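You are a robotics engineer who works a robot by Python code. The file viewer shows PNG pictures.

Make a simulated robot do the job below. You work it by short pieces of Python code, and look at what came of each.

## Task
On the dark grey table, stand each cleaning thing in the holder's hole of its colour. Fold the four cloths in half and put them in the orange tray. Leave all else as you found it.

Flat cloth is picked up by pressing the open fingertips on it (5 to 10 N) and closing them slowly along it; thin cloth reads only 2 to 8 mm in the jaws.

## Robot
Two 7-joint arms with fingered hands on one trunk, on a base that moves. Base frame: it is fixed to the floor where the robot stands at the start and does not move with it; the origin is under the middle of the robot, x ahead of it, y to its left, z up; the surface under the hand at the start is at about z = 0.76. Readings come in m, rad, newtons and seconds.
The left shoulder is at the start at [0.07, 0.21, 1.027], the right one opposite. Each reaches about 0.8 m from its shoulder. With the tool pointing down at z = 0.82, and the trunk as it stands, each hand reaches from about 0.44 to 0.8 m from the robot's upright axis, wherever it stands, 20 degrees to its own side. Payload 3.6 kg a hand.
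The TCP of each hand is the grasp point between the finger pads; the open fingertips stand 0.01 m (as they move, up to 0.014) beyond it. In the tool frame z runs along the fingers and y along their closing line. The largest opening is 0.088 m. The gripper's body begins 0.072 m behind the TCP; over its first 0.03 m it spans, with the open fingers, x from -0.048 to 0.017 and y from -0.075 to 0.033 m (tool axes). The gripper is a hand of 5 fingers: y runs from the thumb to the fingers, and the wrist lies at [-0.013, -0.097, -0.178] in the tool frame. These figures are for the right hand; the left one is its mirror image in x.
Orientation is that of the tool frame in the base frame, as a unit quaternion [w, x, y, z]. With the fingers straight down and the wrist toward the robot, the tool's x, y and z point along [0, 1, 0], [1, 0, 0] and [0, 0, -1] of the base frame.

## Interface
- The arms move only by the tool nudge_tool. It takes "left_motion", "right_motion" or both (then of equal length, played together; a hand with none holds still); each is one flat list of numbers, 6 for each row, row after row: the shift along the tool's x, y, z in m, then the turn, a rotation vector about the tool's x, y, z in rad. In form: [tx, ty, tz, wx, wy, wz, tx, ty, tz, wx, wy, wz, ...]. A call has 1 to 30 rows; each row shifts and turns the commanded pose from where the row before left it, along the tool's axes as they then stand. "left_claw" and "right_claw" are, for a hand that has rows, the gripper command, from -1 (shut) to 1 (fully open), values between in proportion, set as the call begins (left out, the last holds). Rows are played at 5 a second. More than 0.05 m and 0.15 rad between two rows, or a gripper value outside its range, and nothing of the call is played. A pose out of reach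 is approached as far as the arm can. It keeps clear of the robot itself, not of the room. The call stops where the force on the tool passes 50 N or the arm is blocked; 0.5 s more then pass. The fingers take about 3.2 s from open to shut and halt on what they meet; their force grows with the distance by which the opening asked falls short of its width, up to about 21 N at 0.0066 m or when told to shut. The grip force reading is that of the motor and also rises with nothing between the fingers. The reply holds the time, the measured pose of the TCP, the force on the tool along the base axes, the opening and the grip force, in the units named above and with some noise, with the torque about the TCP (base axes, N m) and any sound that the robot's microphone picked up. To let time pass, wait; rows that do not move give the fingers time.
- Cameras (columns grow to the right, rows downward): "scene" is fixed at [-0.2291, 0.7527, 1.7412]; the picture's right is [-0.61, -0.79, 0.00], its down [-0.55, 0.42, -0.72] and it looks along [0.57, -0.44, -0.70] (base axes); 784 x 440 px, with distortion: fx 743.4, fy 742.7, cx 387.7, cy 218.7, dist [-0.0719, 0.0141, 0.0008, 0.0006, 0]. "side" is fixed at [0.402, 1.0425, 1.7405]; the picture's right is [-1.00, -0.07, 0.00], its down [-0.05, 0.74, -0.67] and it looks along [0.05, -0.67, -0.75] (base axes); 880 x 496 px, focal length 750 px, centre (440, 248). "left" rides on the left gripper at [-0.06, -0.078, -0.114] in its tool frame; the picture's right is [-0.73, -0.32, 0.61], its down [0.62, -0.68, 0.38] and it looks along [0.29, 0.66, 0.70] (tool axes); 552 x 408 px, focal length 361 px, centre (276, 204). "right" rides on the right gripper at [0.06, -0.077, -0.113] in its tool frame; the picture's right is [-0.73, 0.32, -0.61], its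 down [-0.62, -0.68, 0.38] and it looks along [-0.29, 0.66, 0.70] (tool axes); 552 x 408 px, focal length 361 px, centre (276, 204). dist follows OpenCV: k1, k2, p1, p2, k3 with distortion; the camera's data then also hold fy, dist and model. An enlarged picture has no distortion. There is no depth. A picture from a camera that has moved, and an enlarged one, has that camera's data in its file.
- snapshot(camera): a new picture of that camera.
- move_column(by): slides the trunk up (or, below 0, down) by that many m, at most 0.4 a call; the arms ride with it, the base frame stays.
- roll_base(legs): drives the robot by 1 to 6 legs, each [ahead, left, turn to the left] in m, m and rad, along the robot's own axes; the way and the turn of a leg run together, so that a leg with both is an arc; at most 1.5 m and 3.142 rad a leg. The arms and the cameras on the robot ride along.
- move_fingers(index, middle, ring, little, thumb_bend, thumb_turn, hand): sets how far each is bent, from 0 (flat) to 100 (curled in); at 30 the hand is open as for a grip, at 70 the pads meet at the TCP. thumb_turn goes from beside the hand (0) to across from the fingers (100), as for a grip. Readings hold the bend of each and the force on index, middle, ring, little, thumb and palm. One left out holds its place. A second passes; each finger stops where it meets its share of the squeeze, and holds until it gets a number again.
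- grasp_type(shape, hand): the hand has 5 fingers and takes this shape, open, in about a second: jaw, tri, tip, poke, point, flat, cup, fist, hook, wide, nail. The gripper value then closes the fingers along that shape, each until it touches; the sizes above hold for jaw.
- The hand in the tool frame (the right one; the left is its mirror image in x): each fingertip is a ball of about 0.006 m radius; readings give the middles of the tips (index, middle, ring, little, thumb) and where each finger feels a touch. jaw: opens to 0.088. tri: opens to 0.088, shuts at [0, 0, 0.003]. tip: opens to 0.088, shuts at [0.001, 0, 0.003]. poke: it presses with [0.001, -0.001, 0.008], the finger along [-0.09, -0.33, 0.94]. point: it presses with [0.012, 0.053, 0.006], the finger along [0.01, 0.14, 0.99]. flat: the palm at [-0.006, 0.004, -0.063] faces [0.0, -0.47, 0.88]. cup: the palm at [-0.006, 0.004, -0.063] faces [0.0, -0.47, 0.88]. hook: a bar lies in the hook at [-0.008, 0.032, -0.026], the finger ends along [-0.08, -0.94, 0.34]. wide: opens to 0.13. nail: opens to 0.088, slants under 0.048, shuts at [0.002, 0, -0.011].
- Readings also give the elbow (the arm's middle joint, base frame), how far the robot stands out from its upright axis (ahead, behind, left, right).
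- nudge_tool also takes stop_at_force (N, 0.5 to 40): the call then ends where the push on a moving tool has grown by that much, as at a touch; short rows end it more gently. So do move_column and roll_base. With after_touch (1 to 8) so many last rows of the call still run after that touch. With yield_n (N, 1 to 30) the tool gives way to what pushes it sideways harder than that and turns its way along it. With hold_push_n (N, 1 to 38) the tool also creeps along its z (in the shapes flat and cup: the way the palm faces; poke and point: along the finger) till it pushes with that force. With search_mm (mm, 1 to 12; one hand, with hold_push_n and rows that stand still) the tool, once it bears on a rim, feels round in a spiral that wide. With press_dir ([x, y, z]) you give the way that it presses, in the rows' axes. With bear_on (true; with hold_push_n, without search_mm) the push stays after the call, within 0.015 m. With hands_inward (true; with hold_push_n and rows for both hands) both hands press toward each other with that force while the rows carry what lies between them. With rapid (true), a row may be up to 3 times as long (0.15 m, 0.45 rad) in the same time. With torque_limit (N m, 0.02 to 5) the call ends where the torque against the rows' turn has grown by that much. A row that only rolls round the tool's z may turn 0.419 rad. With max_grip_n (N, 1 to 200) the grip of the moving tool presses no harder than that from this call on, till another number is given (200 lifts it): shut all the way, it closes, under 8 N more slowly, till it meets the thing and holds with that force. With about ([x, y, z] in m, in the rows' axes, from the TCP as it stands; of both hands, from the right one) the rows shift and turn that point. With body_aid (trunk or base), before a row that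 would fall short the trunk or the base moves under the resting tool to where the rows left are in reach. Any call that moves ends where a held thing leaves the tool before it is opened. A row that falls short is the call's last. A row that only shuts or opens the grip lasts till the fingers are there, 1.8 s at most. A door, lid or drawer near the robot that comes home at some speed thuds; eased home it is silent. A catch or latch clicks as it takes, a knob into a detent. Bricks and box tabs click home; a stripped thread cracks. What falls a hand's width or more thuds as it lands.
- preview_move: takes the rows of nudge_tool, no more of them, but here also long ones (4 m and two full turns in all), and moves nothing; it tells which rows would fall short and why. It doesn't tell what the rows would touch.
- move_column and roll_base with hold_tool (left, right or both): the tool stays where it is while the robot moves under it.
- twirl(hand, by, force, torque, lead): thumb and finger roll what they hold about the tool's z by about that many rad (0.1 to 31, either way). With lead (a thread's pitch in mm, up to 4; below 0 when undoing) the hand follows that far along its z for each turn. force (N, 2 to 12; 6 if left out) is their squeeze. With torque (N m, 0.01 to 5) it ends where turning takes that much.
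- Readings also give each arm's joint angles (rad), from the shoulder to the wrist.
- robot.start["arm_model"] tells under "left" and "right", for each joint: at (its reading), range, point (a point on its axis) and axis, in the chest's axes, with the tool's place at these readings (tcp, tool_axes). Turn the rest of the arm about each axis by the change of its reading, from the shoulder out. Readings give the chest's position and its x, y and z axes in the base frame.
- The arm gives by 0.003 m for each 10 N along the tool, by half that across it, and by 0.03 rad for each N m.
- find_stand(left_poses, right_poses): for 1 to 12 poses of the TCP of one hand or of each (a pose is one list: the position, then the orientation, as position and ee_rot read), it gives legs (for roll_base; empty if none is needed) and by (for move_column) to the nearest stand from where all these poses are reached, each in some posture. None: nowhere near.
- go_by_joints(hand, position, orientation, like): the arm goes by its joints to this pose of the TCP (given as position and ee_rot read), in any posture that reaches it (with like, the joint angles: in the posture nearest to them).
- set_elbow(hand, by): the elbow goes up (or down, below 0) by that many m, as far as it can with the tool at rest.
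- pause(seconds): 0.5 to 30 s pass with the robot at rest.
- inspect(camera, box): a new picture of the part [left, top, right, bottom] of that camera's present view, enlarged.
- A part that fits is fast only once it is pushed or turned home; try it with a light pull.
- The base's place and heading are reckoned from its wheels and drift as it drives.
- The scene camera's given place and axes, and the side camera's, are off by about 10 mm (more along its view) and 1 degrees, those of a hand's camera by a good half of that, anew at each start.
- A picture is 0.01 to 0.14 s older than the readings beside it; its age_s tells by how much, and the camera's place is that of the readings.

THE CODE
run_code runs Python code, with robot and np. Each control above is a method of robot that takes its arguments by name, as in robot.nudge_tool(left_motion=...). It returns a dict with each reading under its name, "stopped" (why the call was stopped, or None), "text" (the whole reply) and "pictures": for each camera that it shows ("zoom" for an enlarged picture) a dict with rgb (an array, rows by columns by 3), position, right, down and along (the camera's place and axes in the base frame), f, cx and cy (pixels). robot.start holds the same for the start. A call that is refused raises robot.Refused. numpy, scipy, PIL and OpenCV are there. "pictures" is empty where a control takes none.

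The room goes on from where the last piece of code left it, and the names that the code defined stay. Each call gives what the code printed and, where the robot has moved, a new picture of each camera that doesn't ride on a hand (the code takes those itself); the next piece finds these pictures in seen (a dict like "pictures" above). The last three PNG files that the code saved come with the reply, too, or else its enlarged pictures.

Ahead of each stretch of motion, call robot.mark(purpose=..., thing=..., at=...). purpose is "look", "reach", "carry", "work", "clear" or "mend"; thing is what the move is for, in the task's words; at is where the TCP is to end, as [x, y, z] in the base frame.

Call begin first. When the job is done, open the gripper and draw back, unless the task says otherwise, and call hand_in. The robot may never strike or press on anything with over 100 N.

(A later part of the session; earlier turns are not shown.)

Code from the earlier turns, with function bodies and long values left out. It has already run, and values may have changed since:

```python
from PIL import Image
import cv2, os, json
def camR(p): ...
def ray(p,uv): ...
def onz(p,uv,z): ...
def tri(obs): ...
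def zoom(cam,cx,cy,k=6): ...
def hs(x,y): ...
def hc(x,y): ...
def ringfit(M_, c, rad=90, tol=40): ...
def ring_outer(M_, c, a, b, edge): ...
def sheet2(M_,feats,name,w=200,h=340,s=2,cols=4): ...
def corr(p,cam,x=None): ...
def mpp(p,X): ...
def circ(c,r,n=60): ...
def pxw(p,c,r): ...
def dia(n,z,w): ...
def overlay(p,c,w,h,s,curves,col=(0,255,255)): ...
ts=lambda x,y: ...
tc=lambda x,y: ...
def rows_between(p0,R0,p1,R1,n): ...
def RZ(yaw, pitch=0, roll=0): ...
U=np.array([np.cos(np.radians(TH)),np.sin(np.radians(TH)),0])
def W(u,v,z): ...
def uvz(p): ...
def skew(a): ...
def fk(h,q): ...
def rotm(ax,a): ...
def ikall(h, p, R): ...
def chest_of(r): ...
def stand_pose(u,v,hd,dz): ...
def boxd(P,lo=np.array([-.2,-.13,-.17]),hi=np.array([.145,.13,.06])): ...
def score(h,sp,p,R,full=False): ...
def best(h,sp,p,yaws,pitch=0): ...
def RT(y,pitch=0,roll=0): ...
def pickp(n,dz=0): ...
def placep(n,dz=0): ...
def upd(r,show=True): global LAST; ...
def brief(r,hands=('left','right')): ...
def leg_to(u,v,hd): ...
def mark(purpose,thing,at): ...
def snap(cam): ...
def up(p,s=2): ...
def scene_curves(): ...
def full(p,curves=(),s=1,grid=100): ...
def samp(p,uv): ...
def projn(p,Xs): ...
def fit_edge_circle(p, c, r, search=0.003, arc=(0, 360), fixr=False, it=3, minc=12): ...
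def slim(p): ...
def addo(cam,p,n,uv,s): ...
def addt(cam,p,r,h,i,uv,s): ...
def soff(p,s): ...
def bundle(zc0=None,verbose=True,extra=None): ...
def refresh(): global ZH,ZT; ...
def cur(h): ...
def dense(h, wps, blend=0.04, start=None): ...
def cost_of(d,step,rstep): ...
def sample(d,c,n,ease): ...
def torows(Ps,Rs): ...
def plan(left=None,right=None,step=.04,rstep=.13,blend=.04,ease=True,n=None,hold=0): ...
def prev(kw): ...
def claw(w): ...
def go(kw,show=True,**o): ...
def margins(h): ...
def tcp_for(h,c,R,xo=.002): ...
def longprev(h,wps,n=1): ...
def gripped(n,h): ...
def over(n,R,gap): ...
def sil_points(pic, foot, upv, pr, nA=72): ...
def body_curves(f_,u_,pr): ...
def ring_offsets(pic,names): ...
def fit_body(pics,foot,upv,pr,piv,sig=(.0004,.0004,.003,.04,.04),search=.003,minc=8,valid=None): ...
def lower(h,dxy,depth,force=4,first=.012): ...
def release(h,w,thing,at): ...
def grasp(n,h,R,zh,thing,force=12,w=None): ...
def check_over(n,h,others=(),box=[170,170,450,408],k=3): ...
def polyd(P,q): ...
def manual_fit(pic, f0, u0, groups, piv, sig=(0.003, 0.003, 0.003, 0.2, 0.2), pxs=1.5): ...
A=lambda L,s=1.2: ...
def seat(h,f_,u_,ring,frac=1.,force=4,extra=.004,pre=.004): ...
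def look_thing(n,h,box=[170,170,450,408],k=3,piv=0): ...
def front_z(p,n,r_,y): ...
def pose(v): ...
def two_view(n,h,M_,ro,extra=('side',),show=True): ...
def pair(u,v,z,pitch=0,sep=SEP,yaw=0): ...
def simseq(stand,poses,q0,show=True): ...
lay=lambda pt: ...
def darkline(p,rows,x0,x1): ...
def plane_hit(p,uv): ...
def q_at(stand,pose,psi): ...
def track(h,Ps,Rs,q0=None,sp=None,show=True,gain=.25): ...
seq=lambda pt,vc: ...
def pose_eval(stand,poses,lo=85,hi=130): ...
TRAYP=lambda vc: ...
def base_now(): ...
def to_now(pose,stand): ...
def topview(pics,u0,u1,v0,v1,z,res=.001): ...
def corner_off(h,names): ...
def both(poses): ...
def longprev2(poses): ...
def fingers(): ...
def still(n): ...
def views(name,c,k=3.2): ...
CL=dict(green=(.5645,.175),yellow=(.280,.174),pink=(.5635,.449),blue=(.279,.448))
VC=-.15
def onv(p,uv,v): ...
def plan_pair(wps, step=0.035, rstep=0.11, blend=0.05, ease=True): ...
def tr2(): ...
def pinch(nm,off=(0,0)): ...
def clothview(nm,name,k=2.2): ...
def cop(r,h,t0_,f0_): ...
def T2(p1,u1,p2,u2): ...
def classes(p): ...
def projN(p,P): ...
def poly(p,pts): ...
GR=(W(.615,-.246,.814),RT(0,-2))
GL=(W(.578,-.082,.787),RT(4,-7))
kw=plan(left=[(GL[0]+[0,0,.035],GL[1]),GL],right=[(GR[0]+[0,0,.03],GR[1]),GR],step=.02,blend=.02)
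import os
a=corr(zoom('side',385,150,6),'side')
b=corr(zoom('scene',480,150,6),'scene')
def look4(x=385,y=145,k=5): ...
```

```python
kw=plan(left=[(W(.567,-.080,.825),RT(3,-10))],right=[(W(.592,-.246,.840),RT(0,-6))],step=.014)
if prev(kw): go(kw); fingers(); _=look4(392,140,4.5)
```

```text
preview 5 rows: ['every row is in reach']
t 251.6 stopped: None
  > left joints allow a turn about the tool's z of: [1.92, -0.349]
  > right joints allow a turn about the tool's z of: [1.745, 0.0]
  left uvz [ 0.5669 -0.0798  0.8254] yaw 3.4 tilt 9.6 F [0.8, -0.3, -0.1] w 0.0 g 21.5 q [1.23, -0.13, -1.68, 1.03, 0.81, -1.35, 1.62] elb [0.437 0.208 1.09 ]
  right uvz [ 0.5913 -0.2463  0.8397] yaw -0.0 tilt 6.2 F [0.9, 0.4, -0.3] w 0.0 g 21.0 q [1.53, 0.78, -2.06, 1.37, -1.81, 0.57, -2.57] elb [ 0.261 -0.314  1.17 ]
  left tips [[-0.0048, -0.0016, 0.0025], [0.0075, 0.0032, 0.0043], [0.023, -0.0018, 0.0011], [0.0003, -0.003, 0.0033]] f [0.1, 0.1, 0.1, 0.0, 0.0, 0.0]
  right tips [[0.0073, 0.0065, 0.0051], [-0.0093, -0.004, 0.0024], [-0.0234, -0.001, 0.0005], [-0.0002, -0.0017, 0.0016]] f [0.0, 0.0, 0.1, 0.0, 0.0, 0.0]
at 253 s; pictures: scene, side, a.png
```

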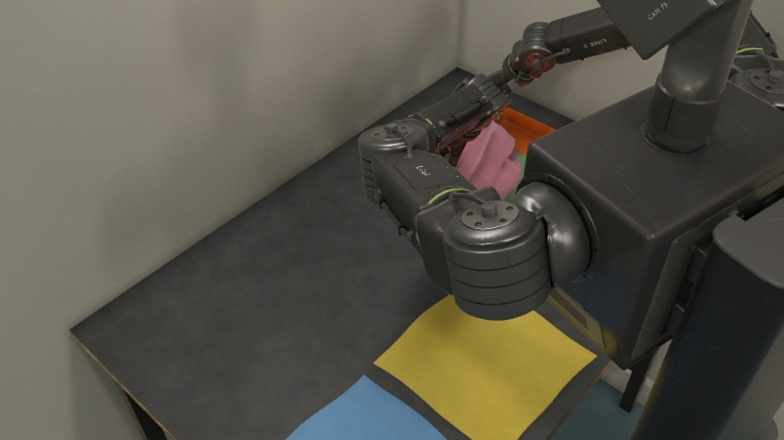

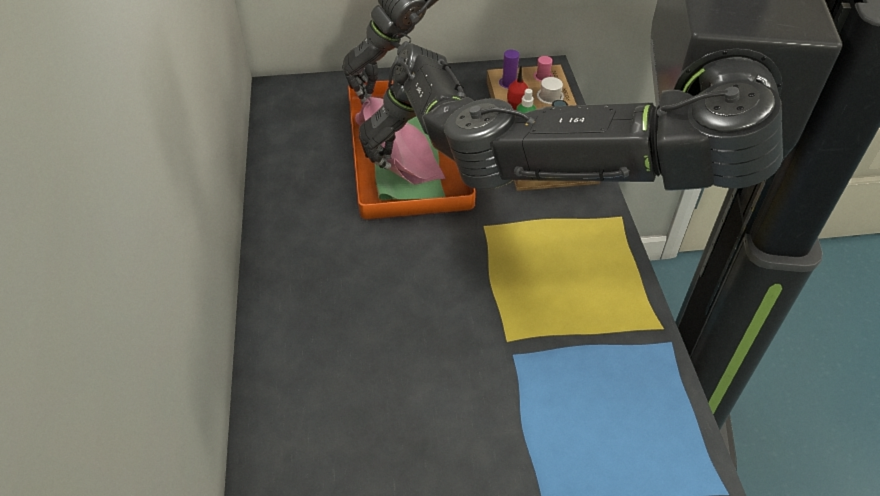

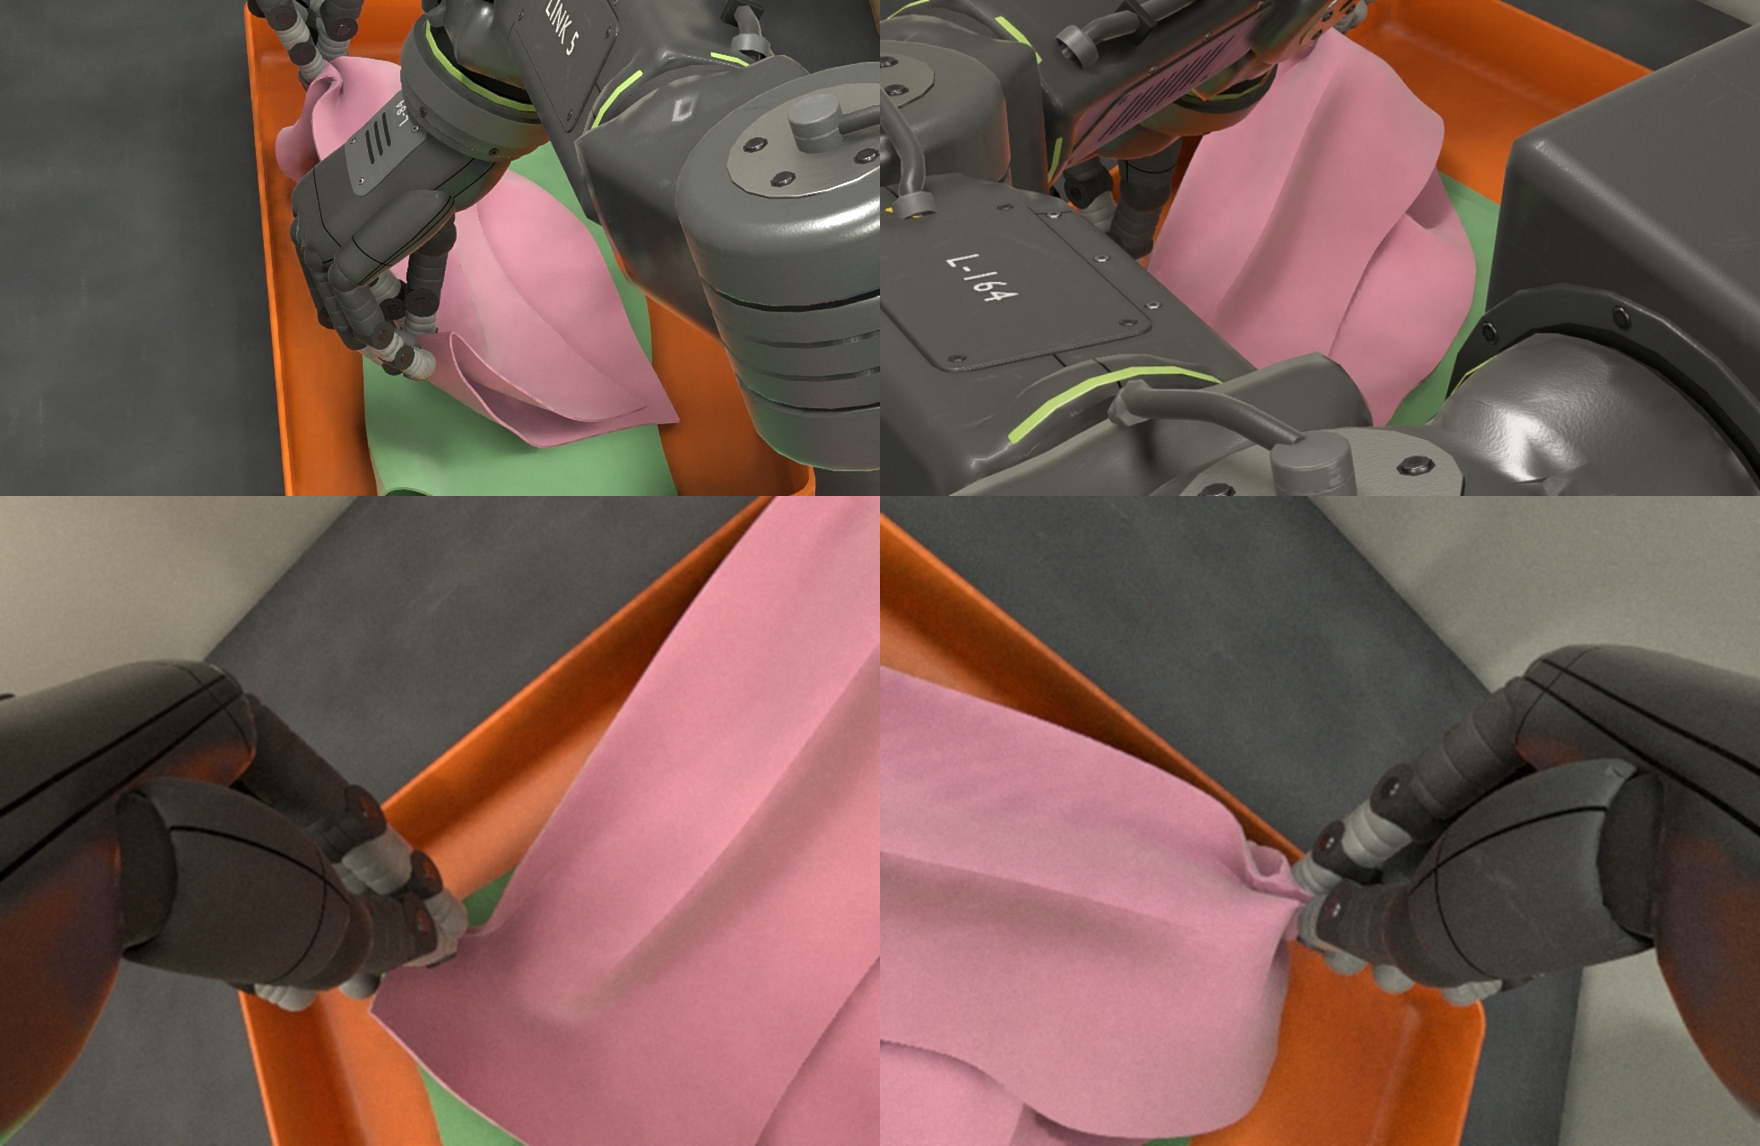

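```python
kw=plan(left=[(W(.535,-.068,.87),RT(1,-12)),(W(.51,-.062,.925),RT(0,-13))],right=[(W(.545,-.248,.878),RT(0,-10)),(W(.51,-.249,.925),RT(0,-13))],step=.018)
ok=prev(kw); tr2()
if ok: go(kw); fingers(); _=look4(420,130,3.6)
```

```text
preview 9 rows: ['every row is in reach']
left q [ 1.67 -0.04 -1.92  1.48  1.28 -1.32  1.84] err 0.0000 margin 0.04 elbow min [0.44 0.2  1.09] max [0.47 0.23 1.21]
right q [ 1.61  1.06 -1.85  1.75 -1.81  0.96 -2.6 ] err 0.0000 margin 0.40 elbow min [ 0.19 -0.36  1.16] max [ 0.26 -0.32  1.19]
t 255.7 stopped: None
  > left joints allow a turn about the tool's z of: [2.443, -0.524]
  > right joints allow a turn about the tool's z of: [1.571, -0.175]
  left uvz [ 0.51  -0.062  0.925] yaw -0.1 tilt 13.1 F [0.2, -1.2, -0.5] w 0.0 g 20.6 q [1.61, -0.02, -1.84, 1.48, 1.21, -1.39, 1.82] elb [0.468 0.235 1.197]
  right uvz [ 0.51   -0.2491  0.9248] yaw 0.1 tilt 12.9 F [1.0, 0.5, -0.1] w 0.0 g 21.8 q [1.8, 1.02, -2.11, 1.76, -1.76, 0.85, -2.57] elb [ 0.193 -0.351  1.221]
  left tips [[-0.0048, -0.0016, 0.0025], [0.008, 0.003, 0.0046], [0.023, -0.0018, 0.0011], [0.0003, -0.003, 0.0033]] f [0.0, 0.1, 0.0, 0.0, 0.1, 0.0]
  right tips [[0.007, 0.0066, 0.0049], [-0.0093, -0.004, 0.0024], [-0.0234, -0.001, 0.0005], [-0.0002, -0.0017, 0.0016]] f [0.0, 0.1, 0.1, 0.1, 0.1, 0.0]
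at 259 s; pictures: scene, side, a.png
```

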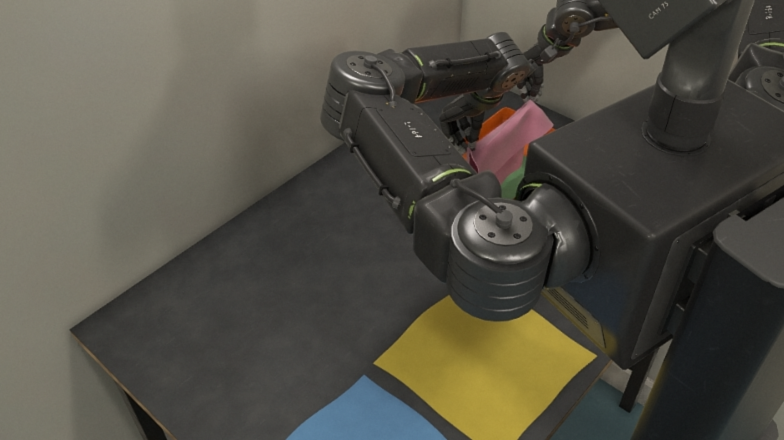

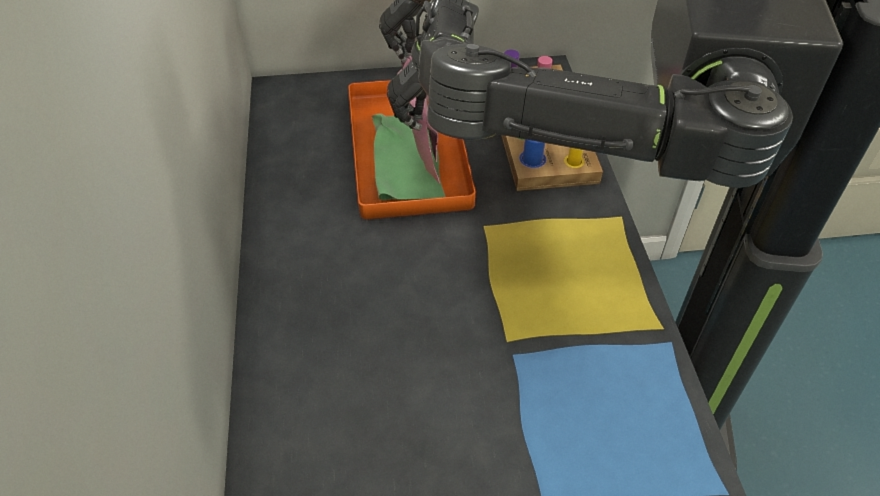

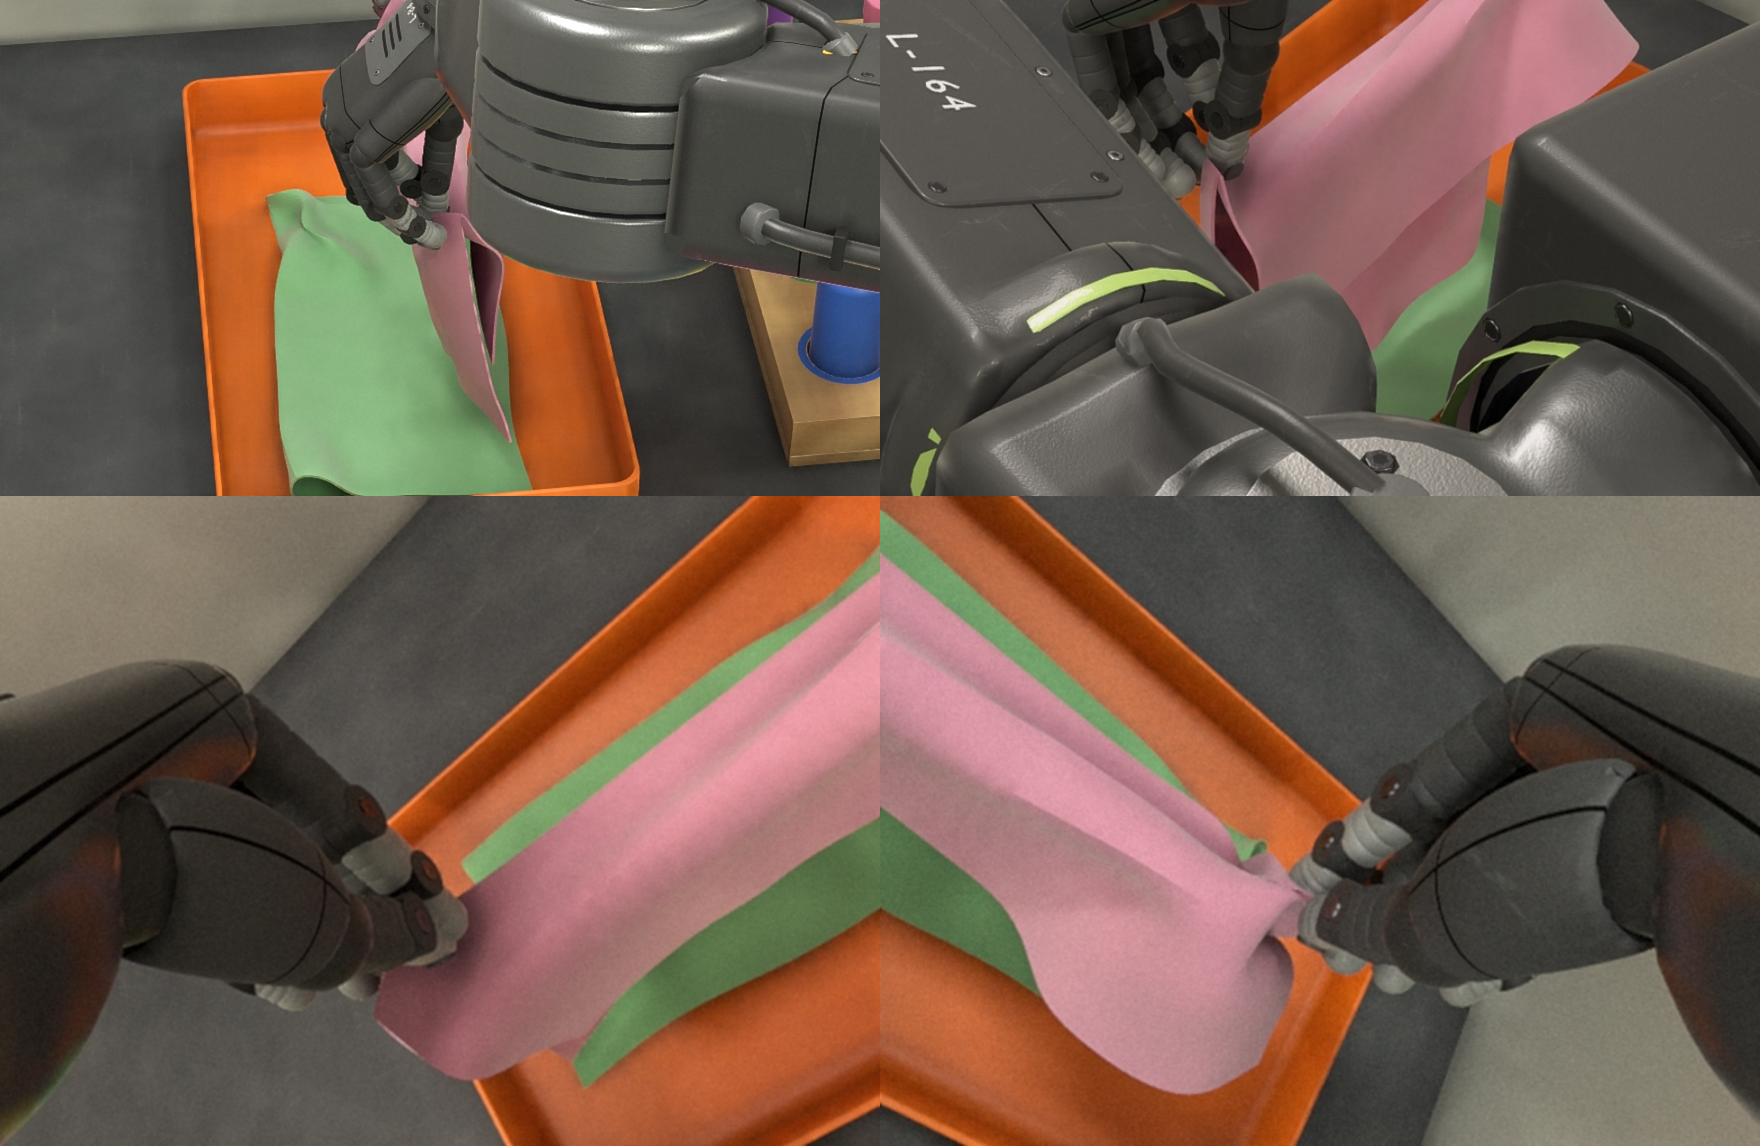

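```python
Rr=corr(up(snap('right')),'right'); L=corr(up(snap('left')),'left'); b=corr(zoom('scene',500,150,4),'scene'); a=corr(zoom('side',420,110,3),'side')
Image.fromarray(np.vstack([cv2.resize(b['rgb'],(1568,880),interpolation=cv2.INTER_CUBIC),cv2.resize(a['rgb'],(1568,884),interpolation=cv2.INTER_CUBIC)])).save('b.png'); Image.fromarray(np.vstack([L['rgb'],Rr['rgb']])).save('c.png')
```

```text
at 264 s; pictures: b.png, c.png
```

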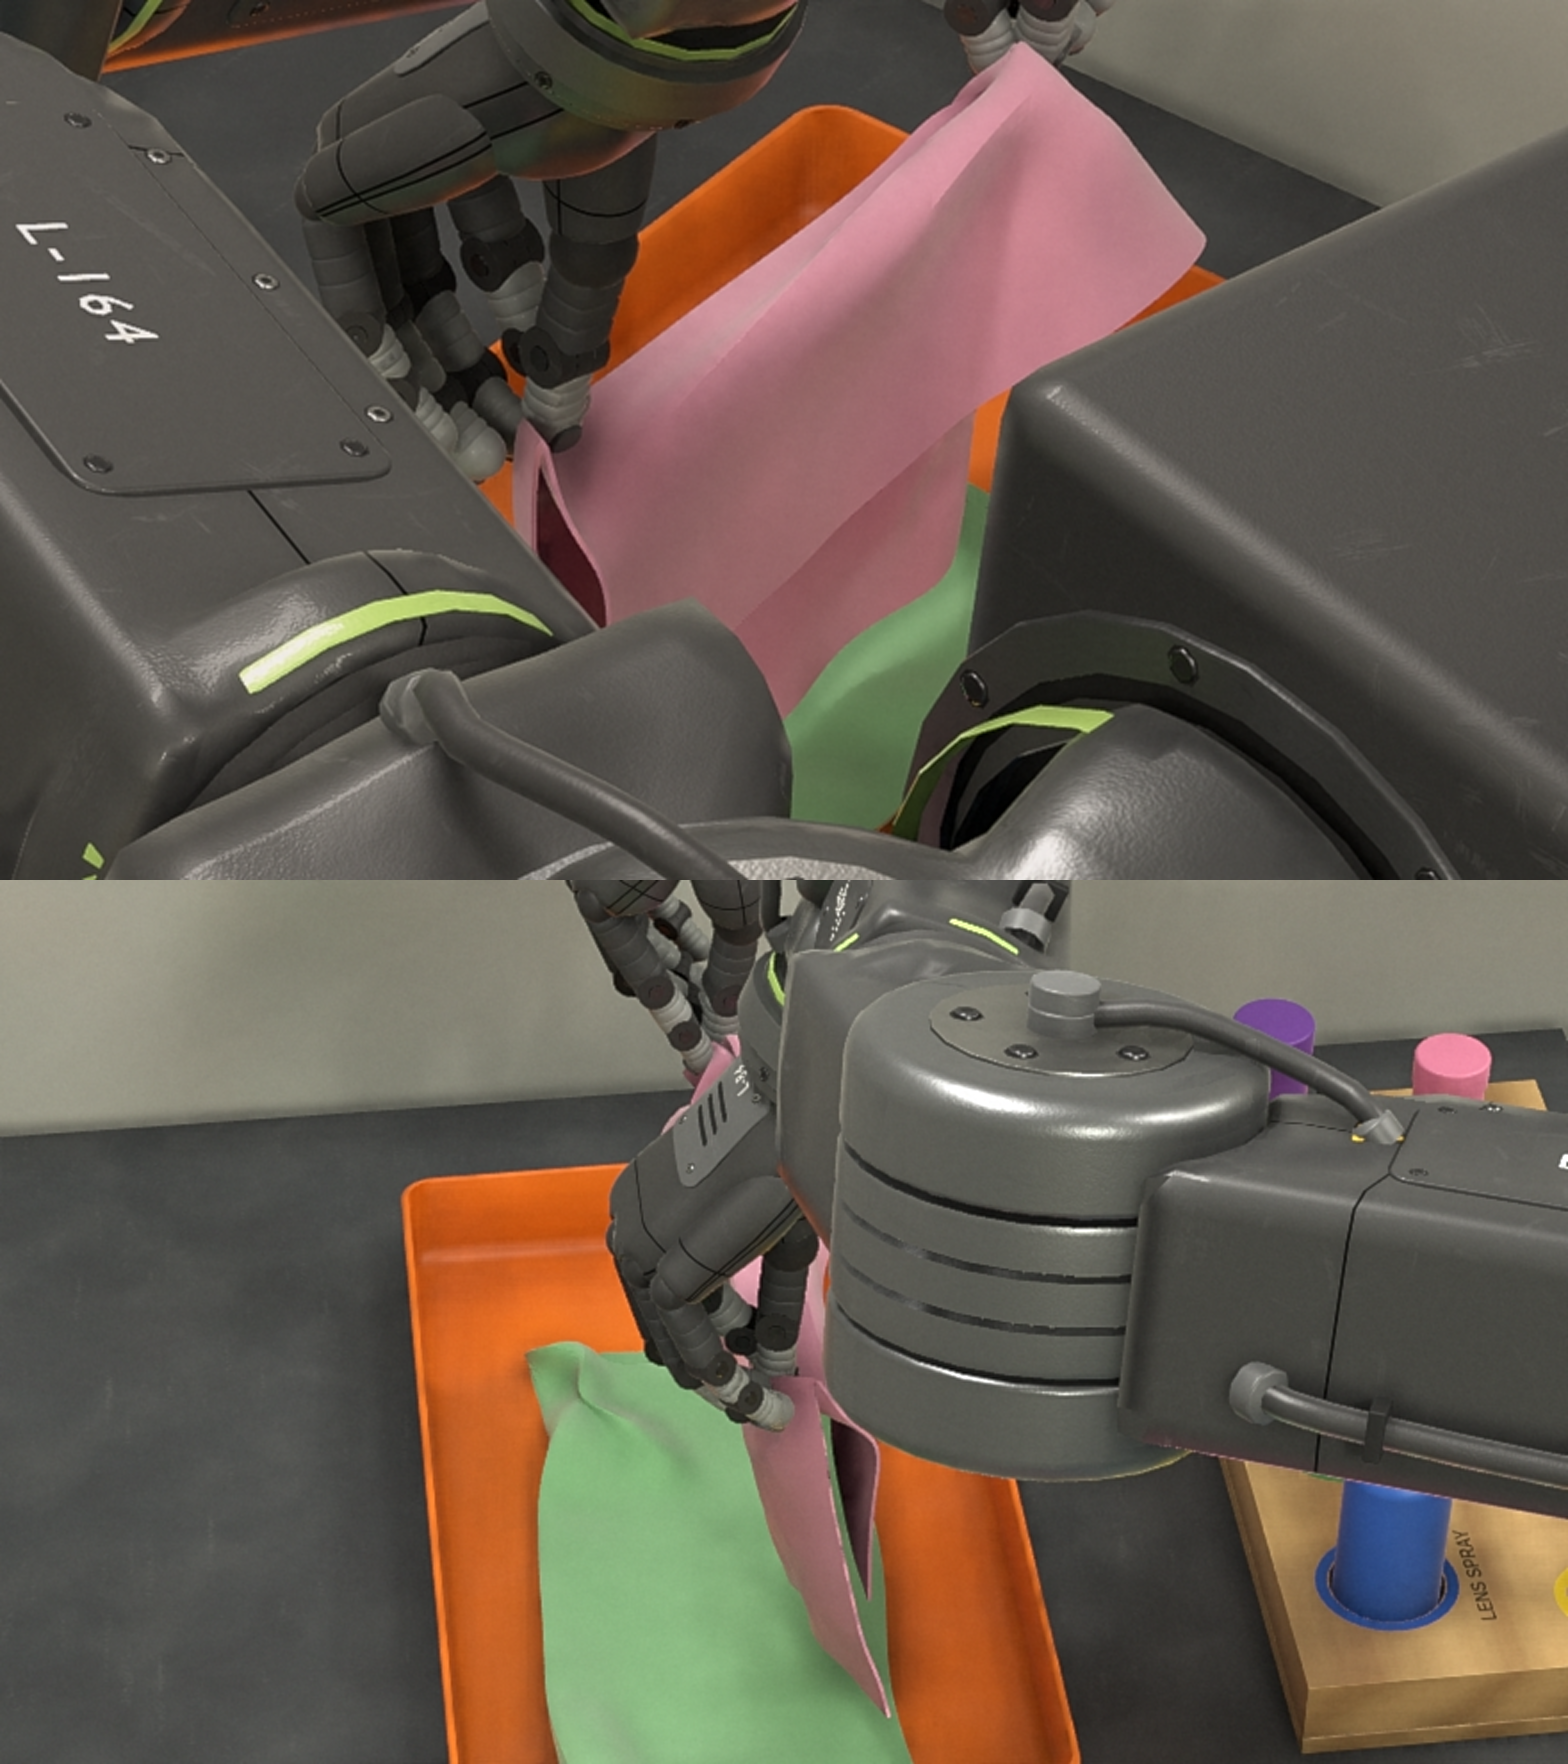

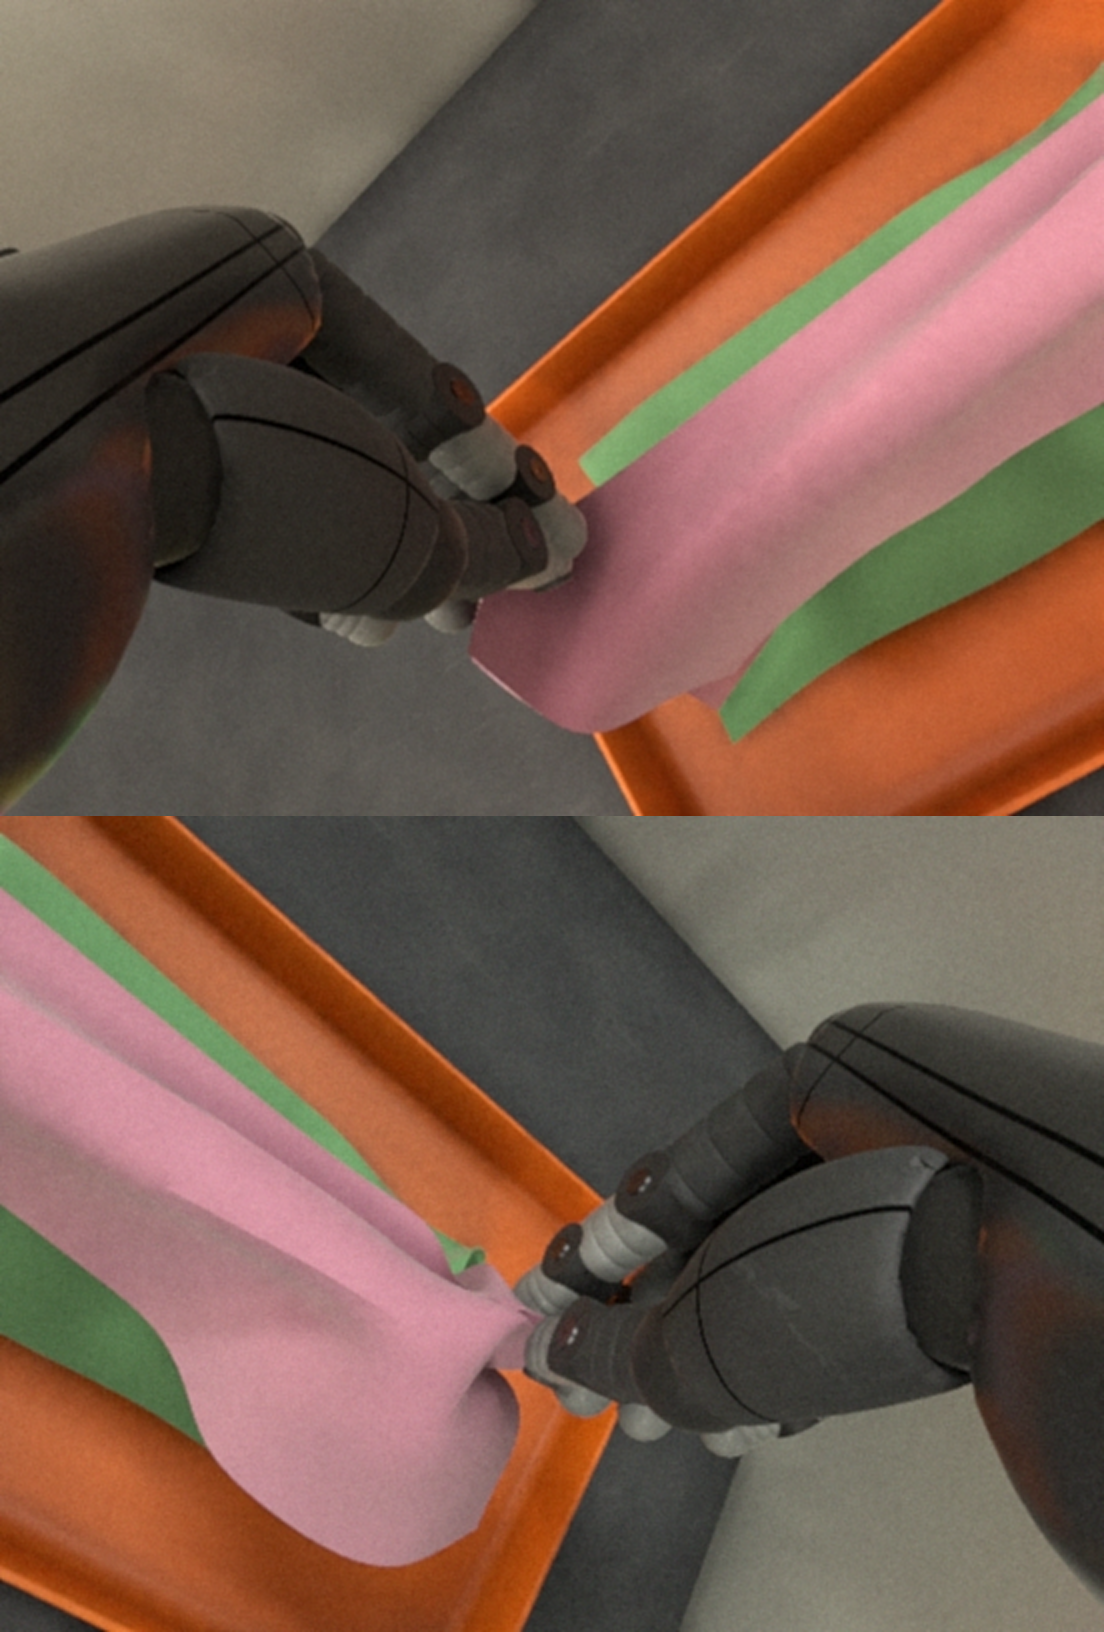

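```python
def onu(p,uv,u):
    d=camR(p)@ray(p,uv); t=(u-p['position']@U)/(d@U); return p['position']+t*d
kb=784/1568; ka=880/1568
for u in(.48,.50,.52): print(u,[uvz(onu(b,np.array(q)*kb,u)).round(3).tolist() for q in[(950,578),(975,410),(830,660),(785,715)]])
x=tri([(b,np.array((1206,242))*kb),(Rr,(477,1530-816))]); print('near right corner',uvz(x[0]).round(3),x[1])
x=tri([(a,np.array((888,1715-880))*ka),(L,(719,710))]); print('far left corner',uvz(x[0]).round(3),x[1])
x=tri([(a,np.array((822,1385-880))*ka),(L,(470,652)),(b,np.array((540,445))*kb)]); print('left apex',uvz(x[0]).round(3),x[1])
for z in (.81,.82,.83): print('near left corner',uvz(onz(a,np.array((868,1597-880))*ka,z)).round(3))
for u in(.47,.48,.49): print(u,[uvz(onu(b,np.array(q)*kb,u)).round(3).tolist() for q in[(975,410),(850,520),(735,630)]])
```

```text
0.48 [[0.48, -0.199, 0.81], [0.48, -0.2, 0.861], [0.48, -0.149, 0.816], [0.48, -0.132, 0.81]]
0.5 [[0.5, -0.234, 0.776], [0.5, -0.235, 0.829], [0.5, -0.182, 0.783], [0.5, -0.165, 0.777]]
0.52 [[0.52, -0.269, 0.743], [0.52, -0.27, 0.798], [0.52, -0.215, 0.75], [0.52, -0.197, 0.743]]
near right corner [ 0.478 -0.288  0.86 ] [array([-7.7,  0.7]), array([ 1.5, 14.6])]
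far left corner [ 0.473 -0.032  0.801] [array([-1.7, -0. ]), array([1.4, 3.2])]
left apex [ 0.494 -0.043  0.937] [array([-4.1, -1.7]), array([ 5. , 13.1]), array([-0.9,  0.8])]
near left corner [ 0.473 -0.082  0.81 ]
near left corner [ 0.474 -0.071  0.82 ]
near left corner [ 0.475 -0.06   0.83 ]
0.47 [[0.47, -0.182, 0.877], [0.47, -0.133, 0.874], [0.47, -0.09, 0.869]]
0.48 [[0.48, -0.2, 0.861], [0.48, -0.15, 0.858], [0.48, -0.106, 0.853]]
0.49 [[0.49, -0.217, 0.845], [0.49, -0.167, 0.843], [0.49, -0.122, 0.837]]
at 264 s; pictures: none, as the robot has not moved
```

```python
SP=.187; VT=.19
wp=[pair(.525,-.10,.95,-16,sep=SP),pair(.60,.08,.95,-8,sep=SP),pair(.665,VT,.925,0,sep=SP)]
kw=plan_pair(wp,step=.032); print(prev(kw)); tr2()
wp2=wp+[pair(.62,VT,.895,0,sep=SP),pair(.57,VT,.872,-5,sep=SP),pair(.52,VT,.84,-10,sep=SP),pair(.488,VT,.792,-10,sep=SP)]
kw=plan_pair(wp2,step=.032,blend=.02); print(prev(kw)); tr2()
kw=plan_pair(wp2+[pair(.53,VT,.83,-5,sep=SP),pair(.59,VT,.772,.7,sep=SP),pair(.56,VT,.90,-5,sep=SP),pair(.55,VT-.05,1.0,-15,sep=SP),pair(.585,VC,1.0,-22,sep=SP),pair(.50,VC,.93,-20,sep=SP),pair(.46,VC,.88,-18,sep=SP),pair(.535,VC,.795,-18,sep=SP)],step=.07,rstep=.3,blend=.02); print(prev(kw)); tr2()
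```

```text
preview 14 rows: ['every row is in reach']
True
left q [ 1.66  1.   -1.98  1.87  0.84 -1.03  1.42] err 0.0000 margin 0.10 elbow min [0.42 0.23 1.2 ] max [0.48 0.53 1.26]
right q [ 1.58  0.03 -1.9   1.24 -2.09  0.96 -1.9 ] err 0.0000 margin 0.38 elbow min [ 0.19 -0.35  1.19] max [ 0.38 -0.13  1.22]
preview 21 rows: ['every row is in reach']
True
left q [ 1.16  1.08 -1.91  2.2   0.44 -1.18  1.73] err 0.0000 margin 0.10 elbow min [0.39 0.23 1.12] max [0.48 0.56 1.26]
right q [ 1.41  0.16 -2.08  1.74 -2.39  1.08 -1.43] err 0.0000 margin 0.33 elbow min [ 0.19 -0.35  1.13] max [ 0.38 -0.13  1.22]
preview 23 rows: ['every row is in reach']
True
left q [ 1.4  -0.11 -2.05  1.13  1.24 -1.09  1.69] err 0.0000 margin 0.00 elbow min [0.4  0.21 1.13] max [0.48 0.56 1.25]
right q [ 1.38  0.8  -1.93  1.37 -1.79  0.75 -2.67] err 0.0000 margin 0.18 elbow min [ 0.19 -0.36  1.13] max [ 0.38 -0.13  1.26]
at 268 s; pictures: scene, side
```

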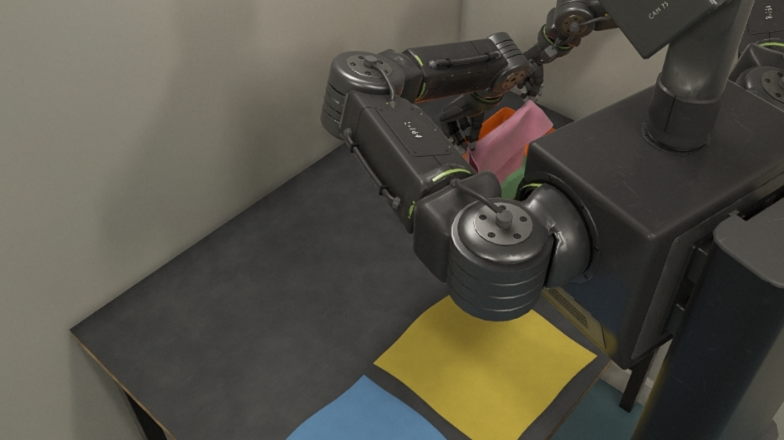

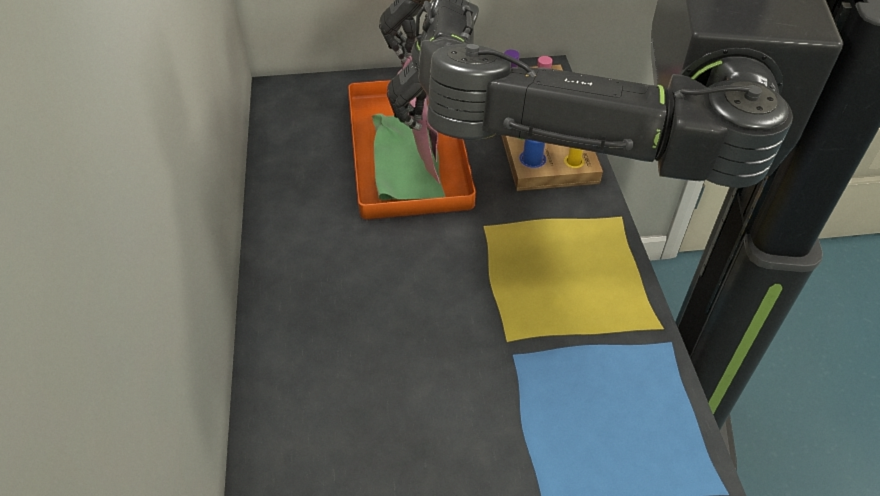

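```python
mark('mend','pink cloth',W(.488,VT,.792))
kw=plan_pair(wp,step=.032)
go(kw); views('b.png',W(.64,VT,.83),3.0)
```

```text
t 273.1 stopped: None
  > left joints allow a turn about the tool's z of: [0.698, -1.571]
  > right joints allow a turn about the tool's z of: [1.047, -0.524]
  left uvz [0.6652 0.2835 0.9242] yaw -0.1 tilt 0.3 F [0.3, -1.2, 0.4] w 0.0 g 21.2 q [1.79, 0.96, -2.15, 1.89, 0.86, -0.98, 1.49] elb [0.426 0.525 1.221]
  right uvz [0.6647 0.0961 0.9263] yaw 0.0 tilt 0.2 F [-0.1, 1.5, 0.2] w 0.0 g 21.5 q [1.64, 0.04, -1.98, 1.27, -2.04, 0.91, -1.86] elb [ 0.381 -0.124  1.204]
at 275 s; pictures: scene, side, b.png
```

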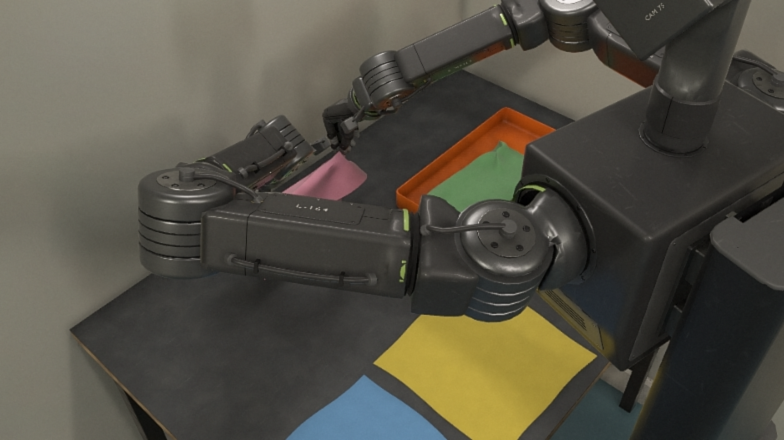

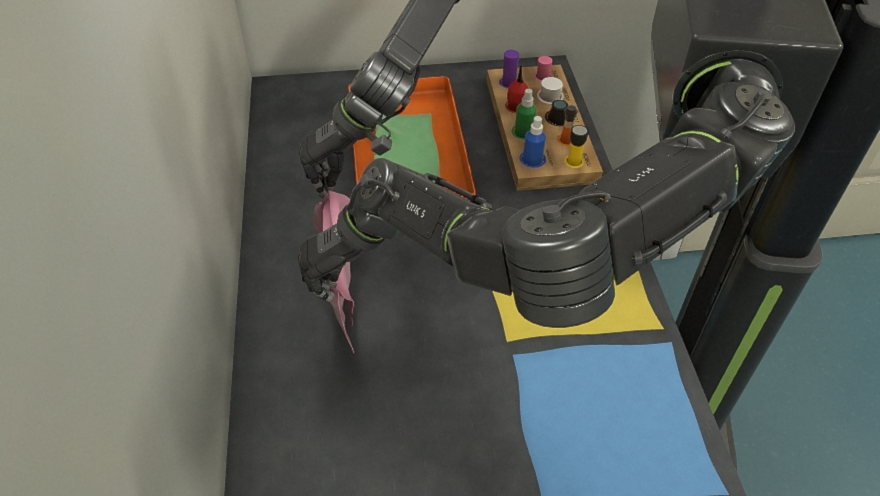

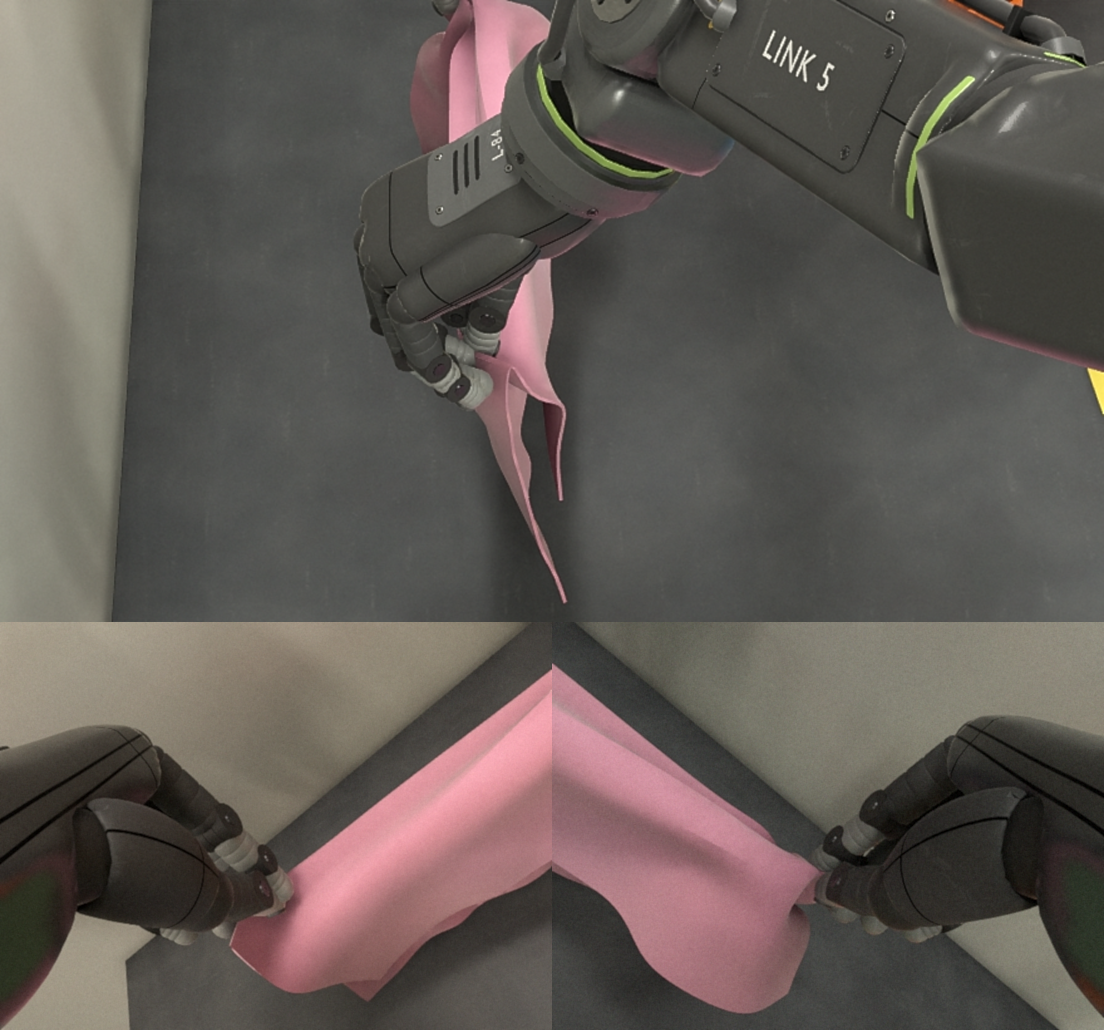

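```python
kw=plan_pair([pair(.652,VT,.899,0,sep=SP),pair(.60,VT,.881,0,sep=SP),pair(.552,VT,.866,-5,sep=SP),pair(.512,VT,.835,-10,sep=SP),pair(.485,VT,.792,-10,sep=SP)],step=.018,blend=.02)
if prev(kw):
    go(kw); views('b.png',W(.55,VT,.78),3.0); CL['pink']=(.55,VT); ps=clothview('pink','top.png')
```

```text
preview 15 rows: ['every row is in reach']
t 280.1 stopped: None
  > left joints allow a turn about the tool's z of: [0.873, -1.396]
  > right joints allow a turn about the tool's z of: [1.396, -0.873]
  left uvz [0.4836 0.2835 0.7918] yaw -0.0 tilt 9.8 F [0.8, -0.6, 0.2] w 0.0 g 21.0 q [1.41, 1.01, -2.21, 2.22, 0.44, -1.14, 1.9] elb [0.41  0.54  1.146]
  right uvz [0.4851 0.0965 0.7916] yaw -0.0 tilt 9.9 F [0.7, 0.8, 0.7] w 0.0 g 21.5 q [1.41, 0.18, -2.09, 1.76, -2.4, 1.09, -1.42] elb [ 0.363 -0.165  1.129]
at 281 s; pictures: scene, side, b.png, top.png
```

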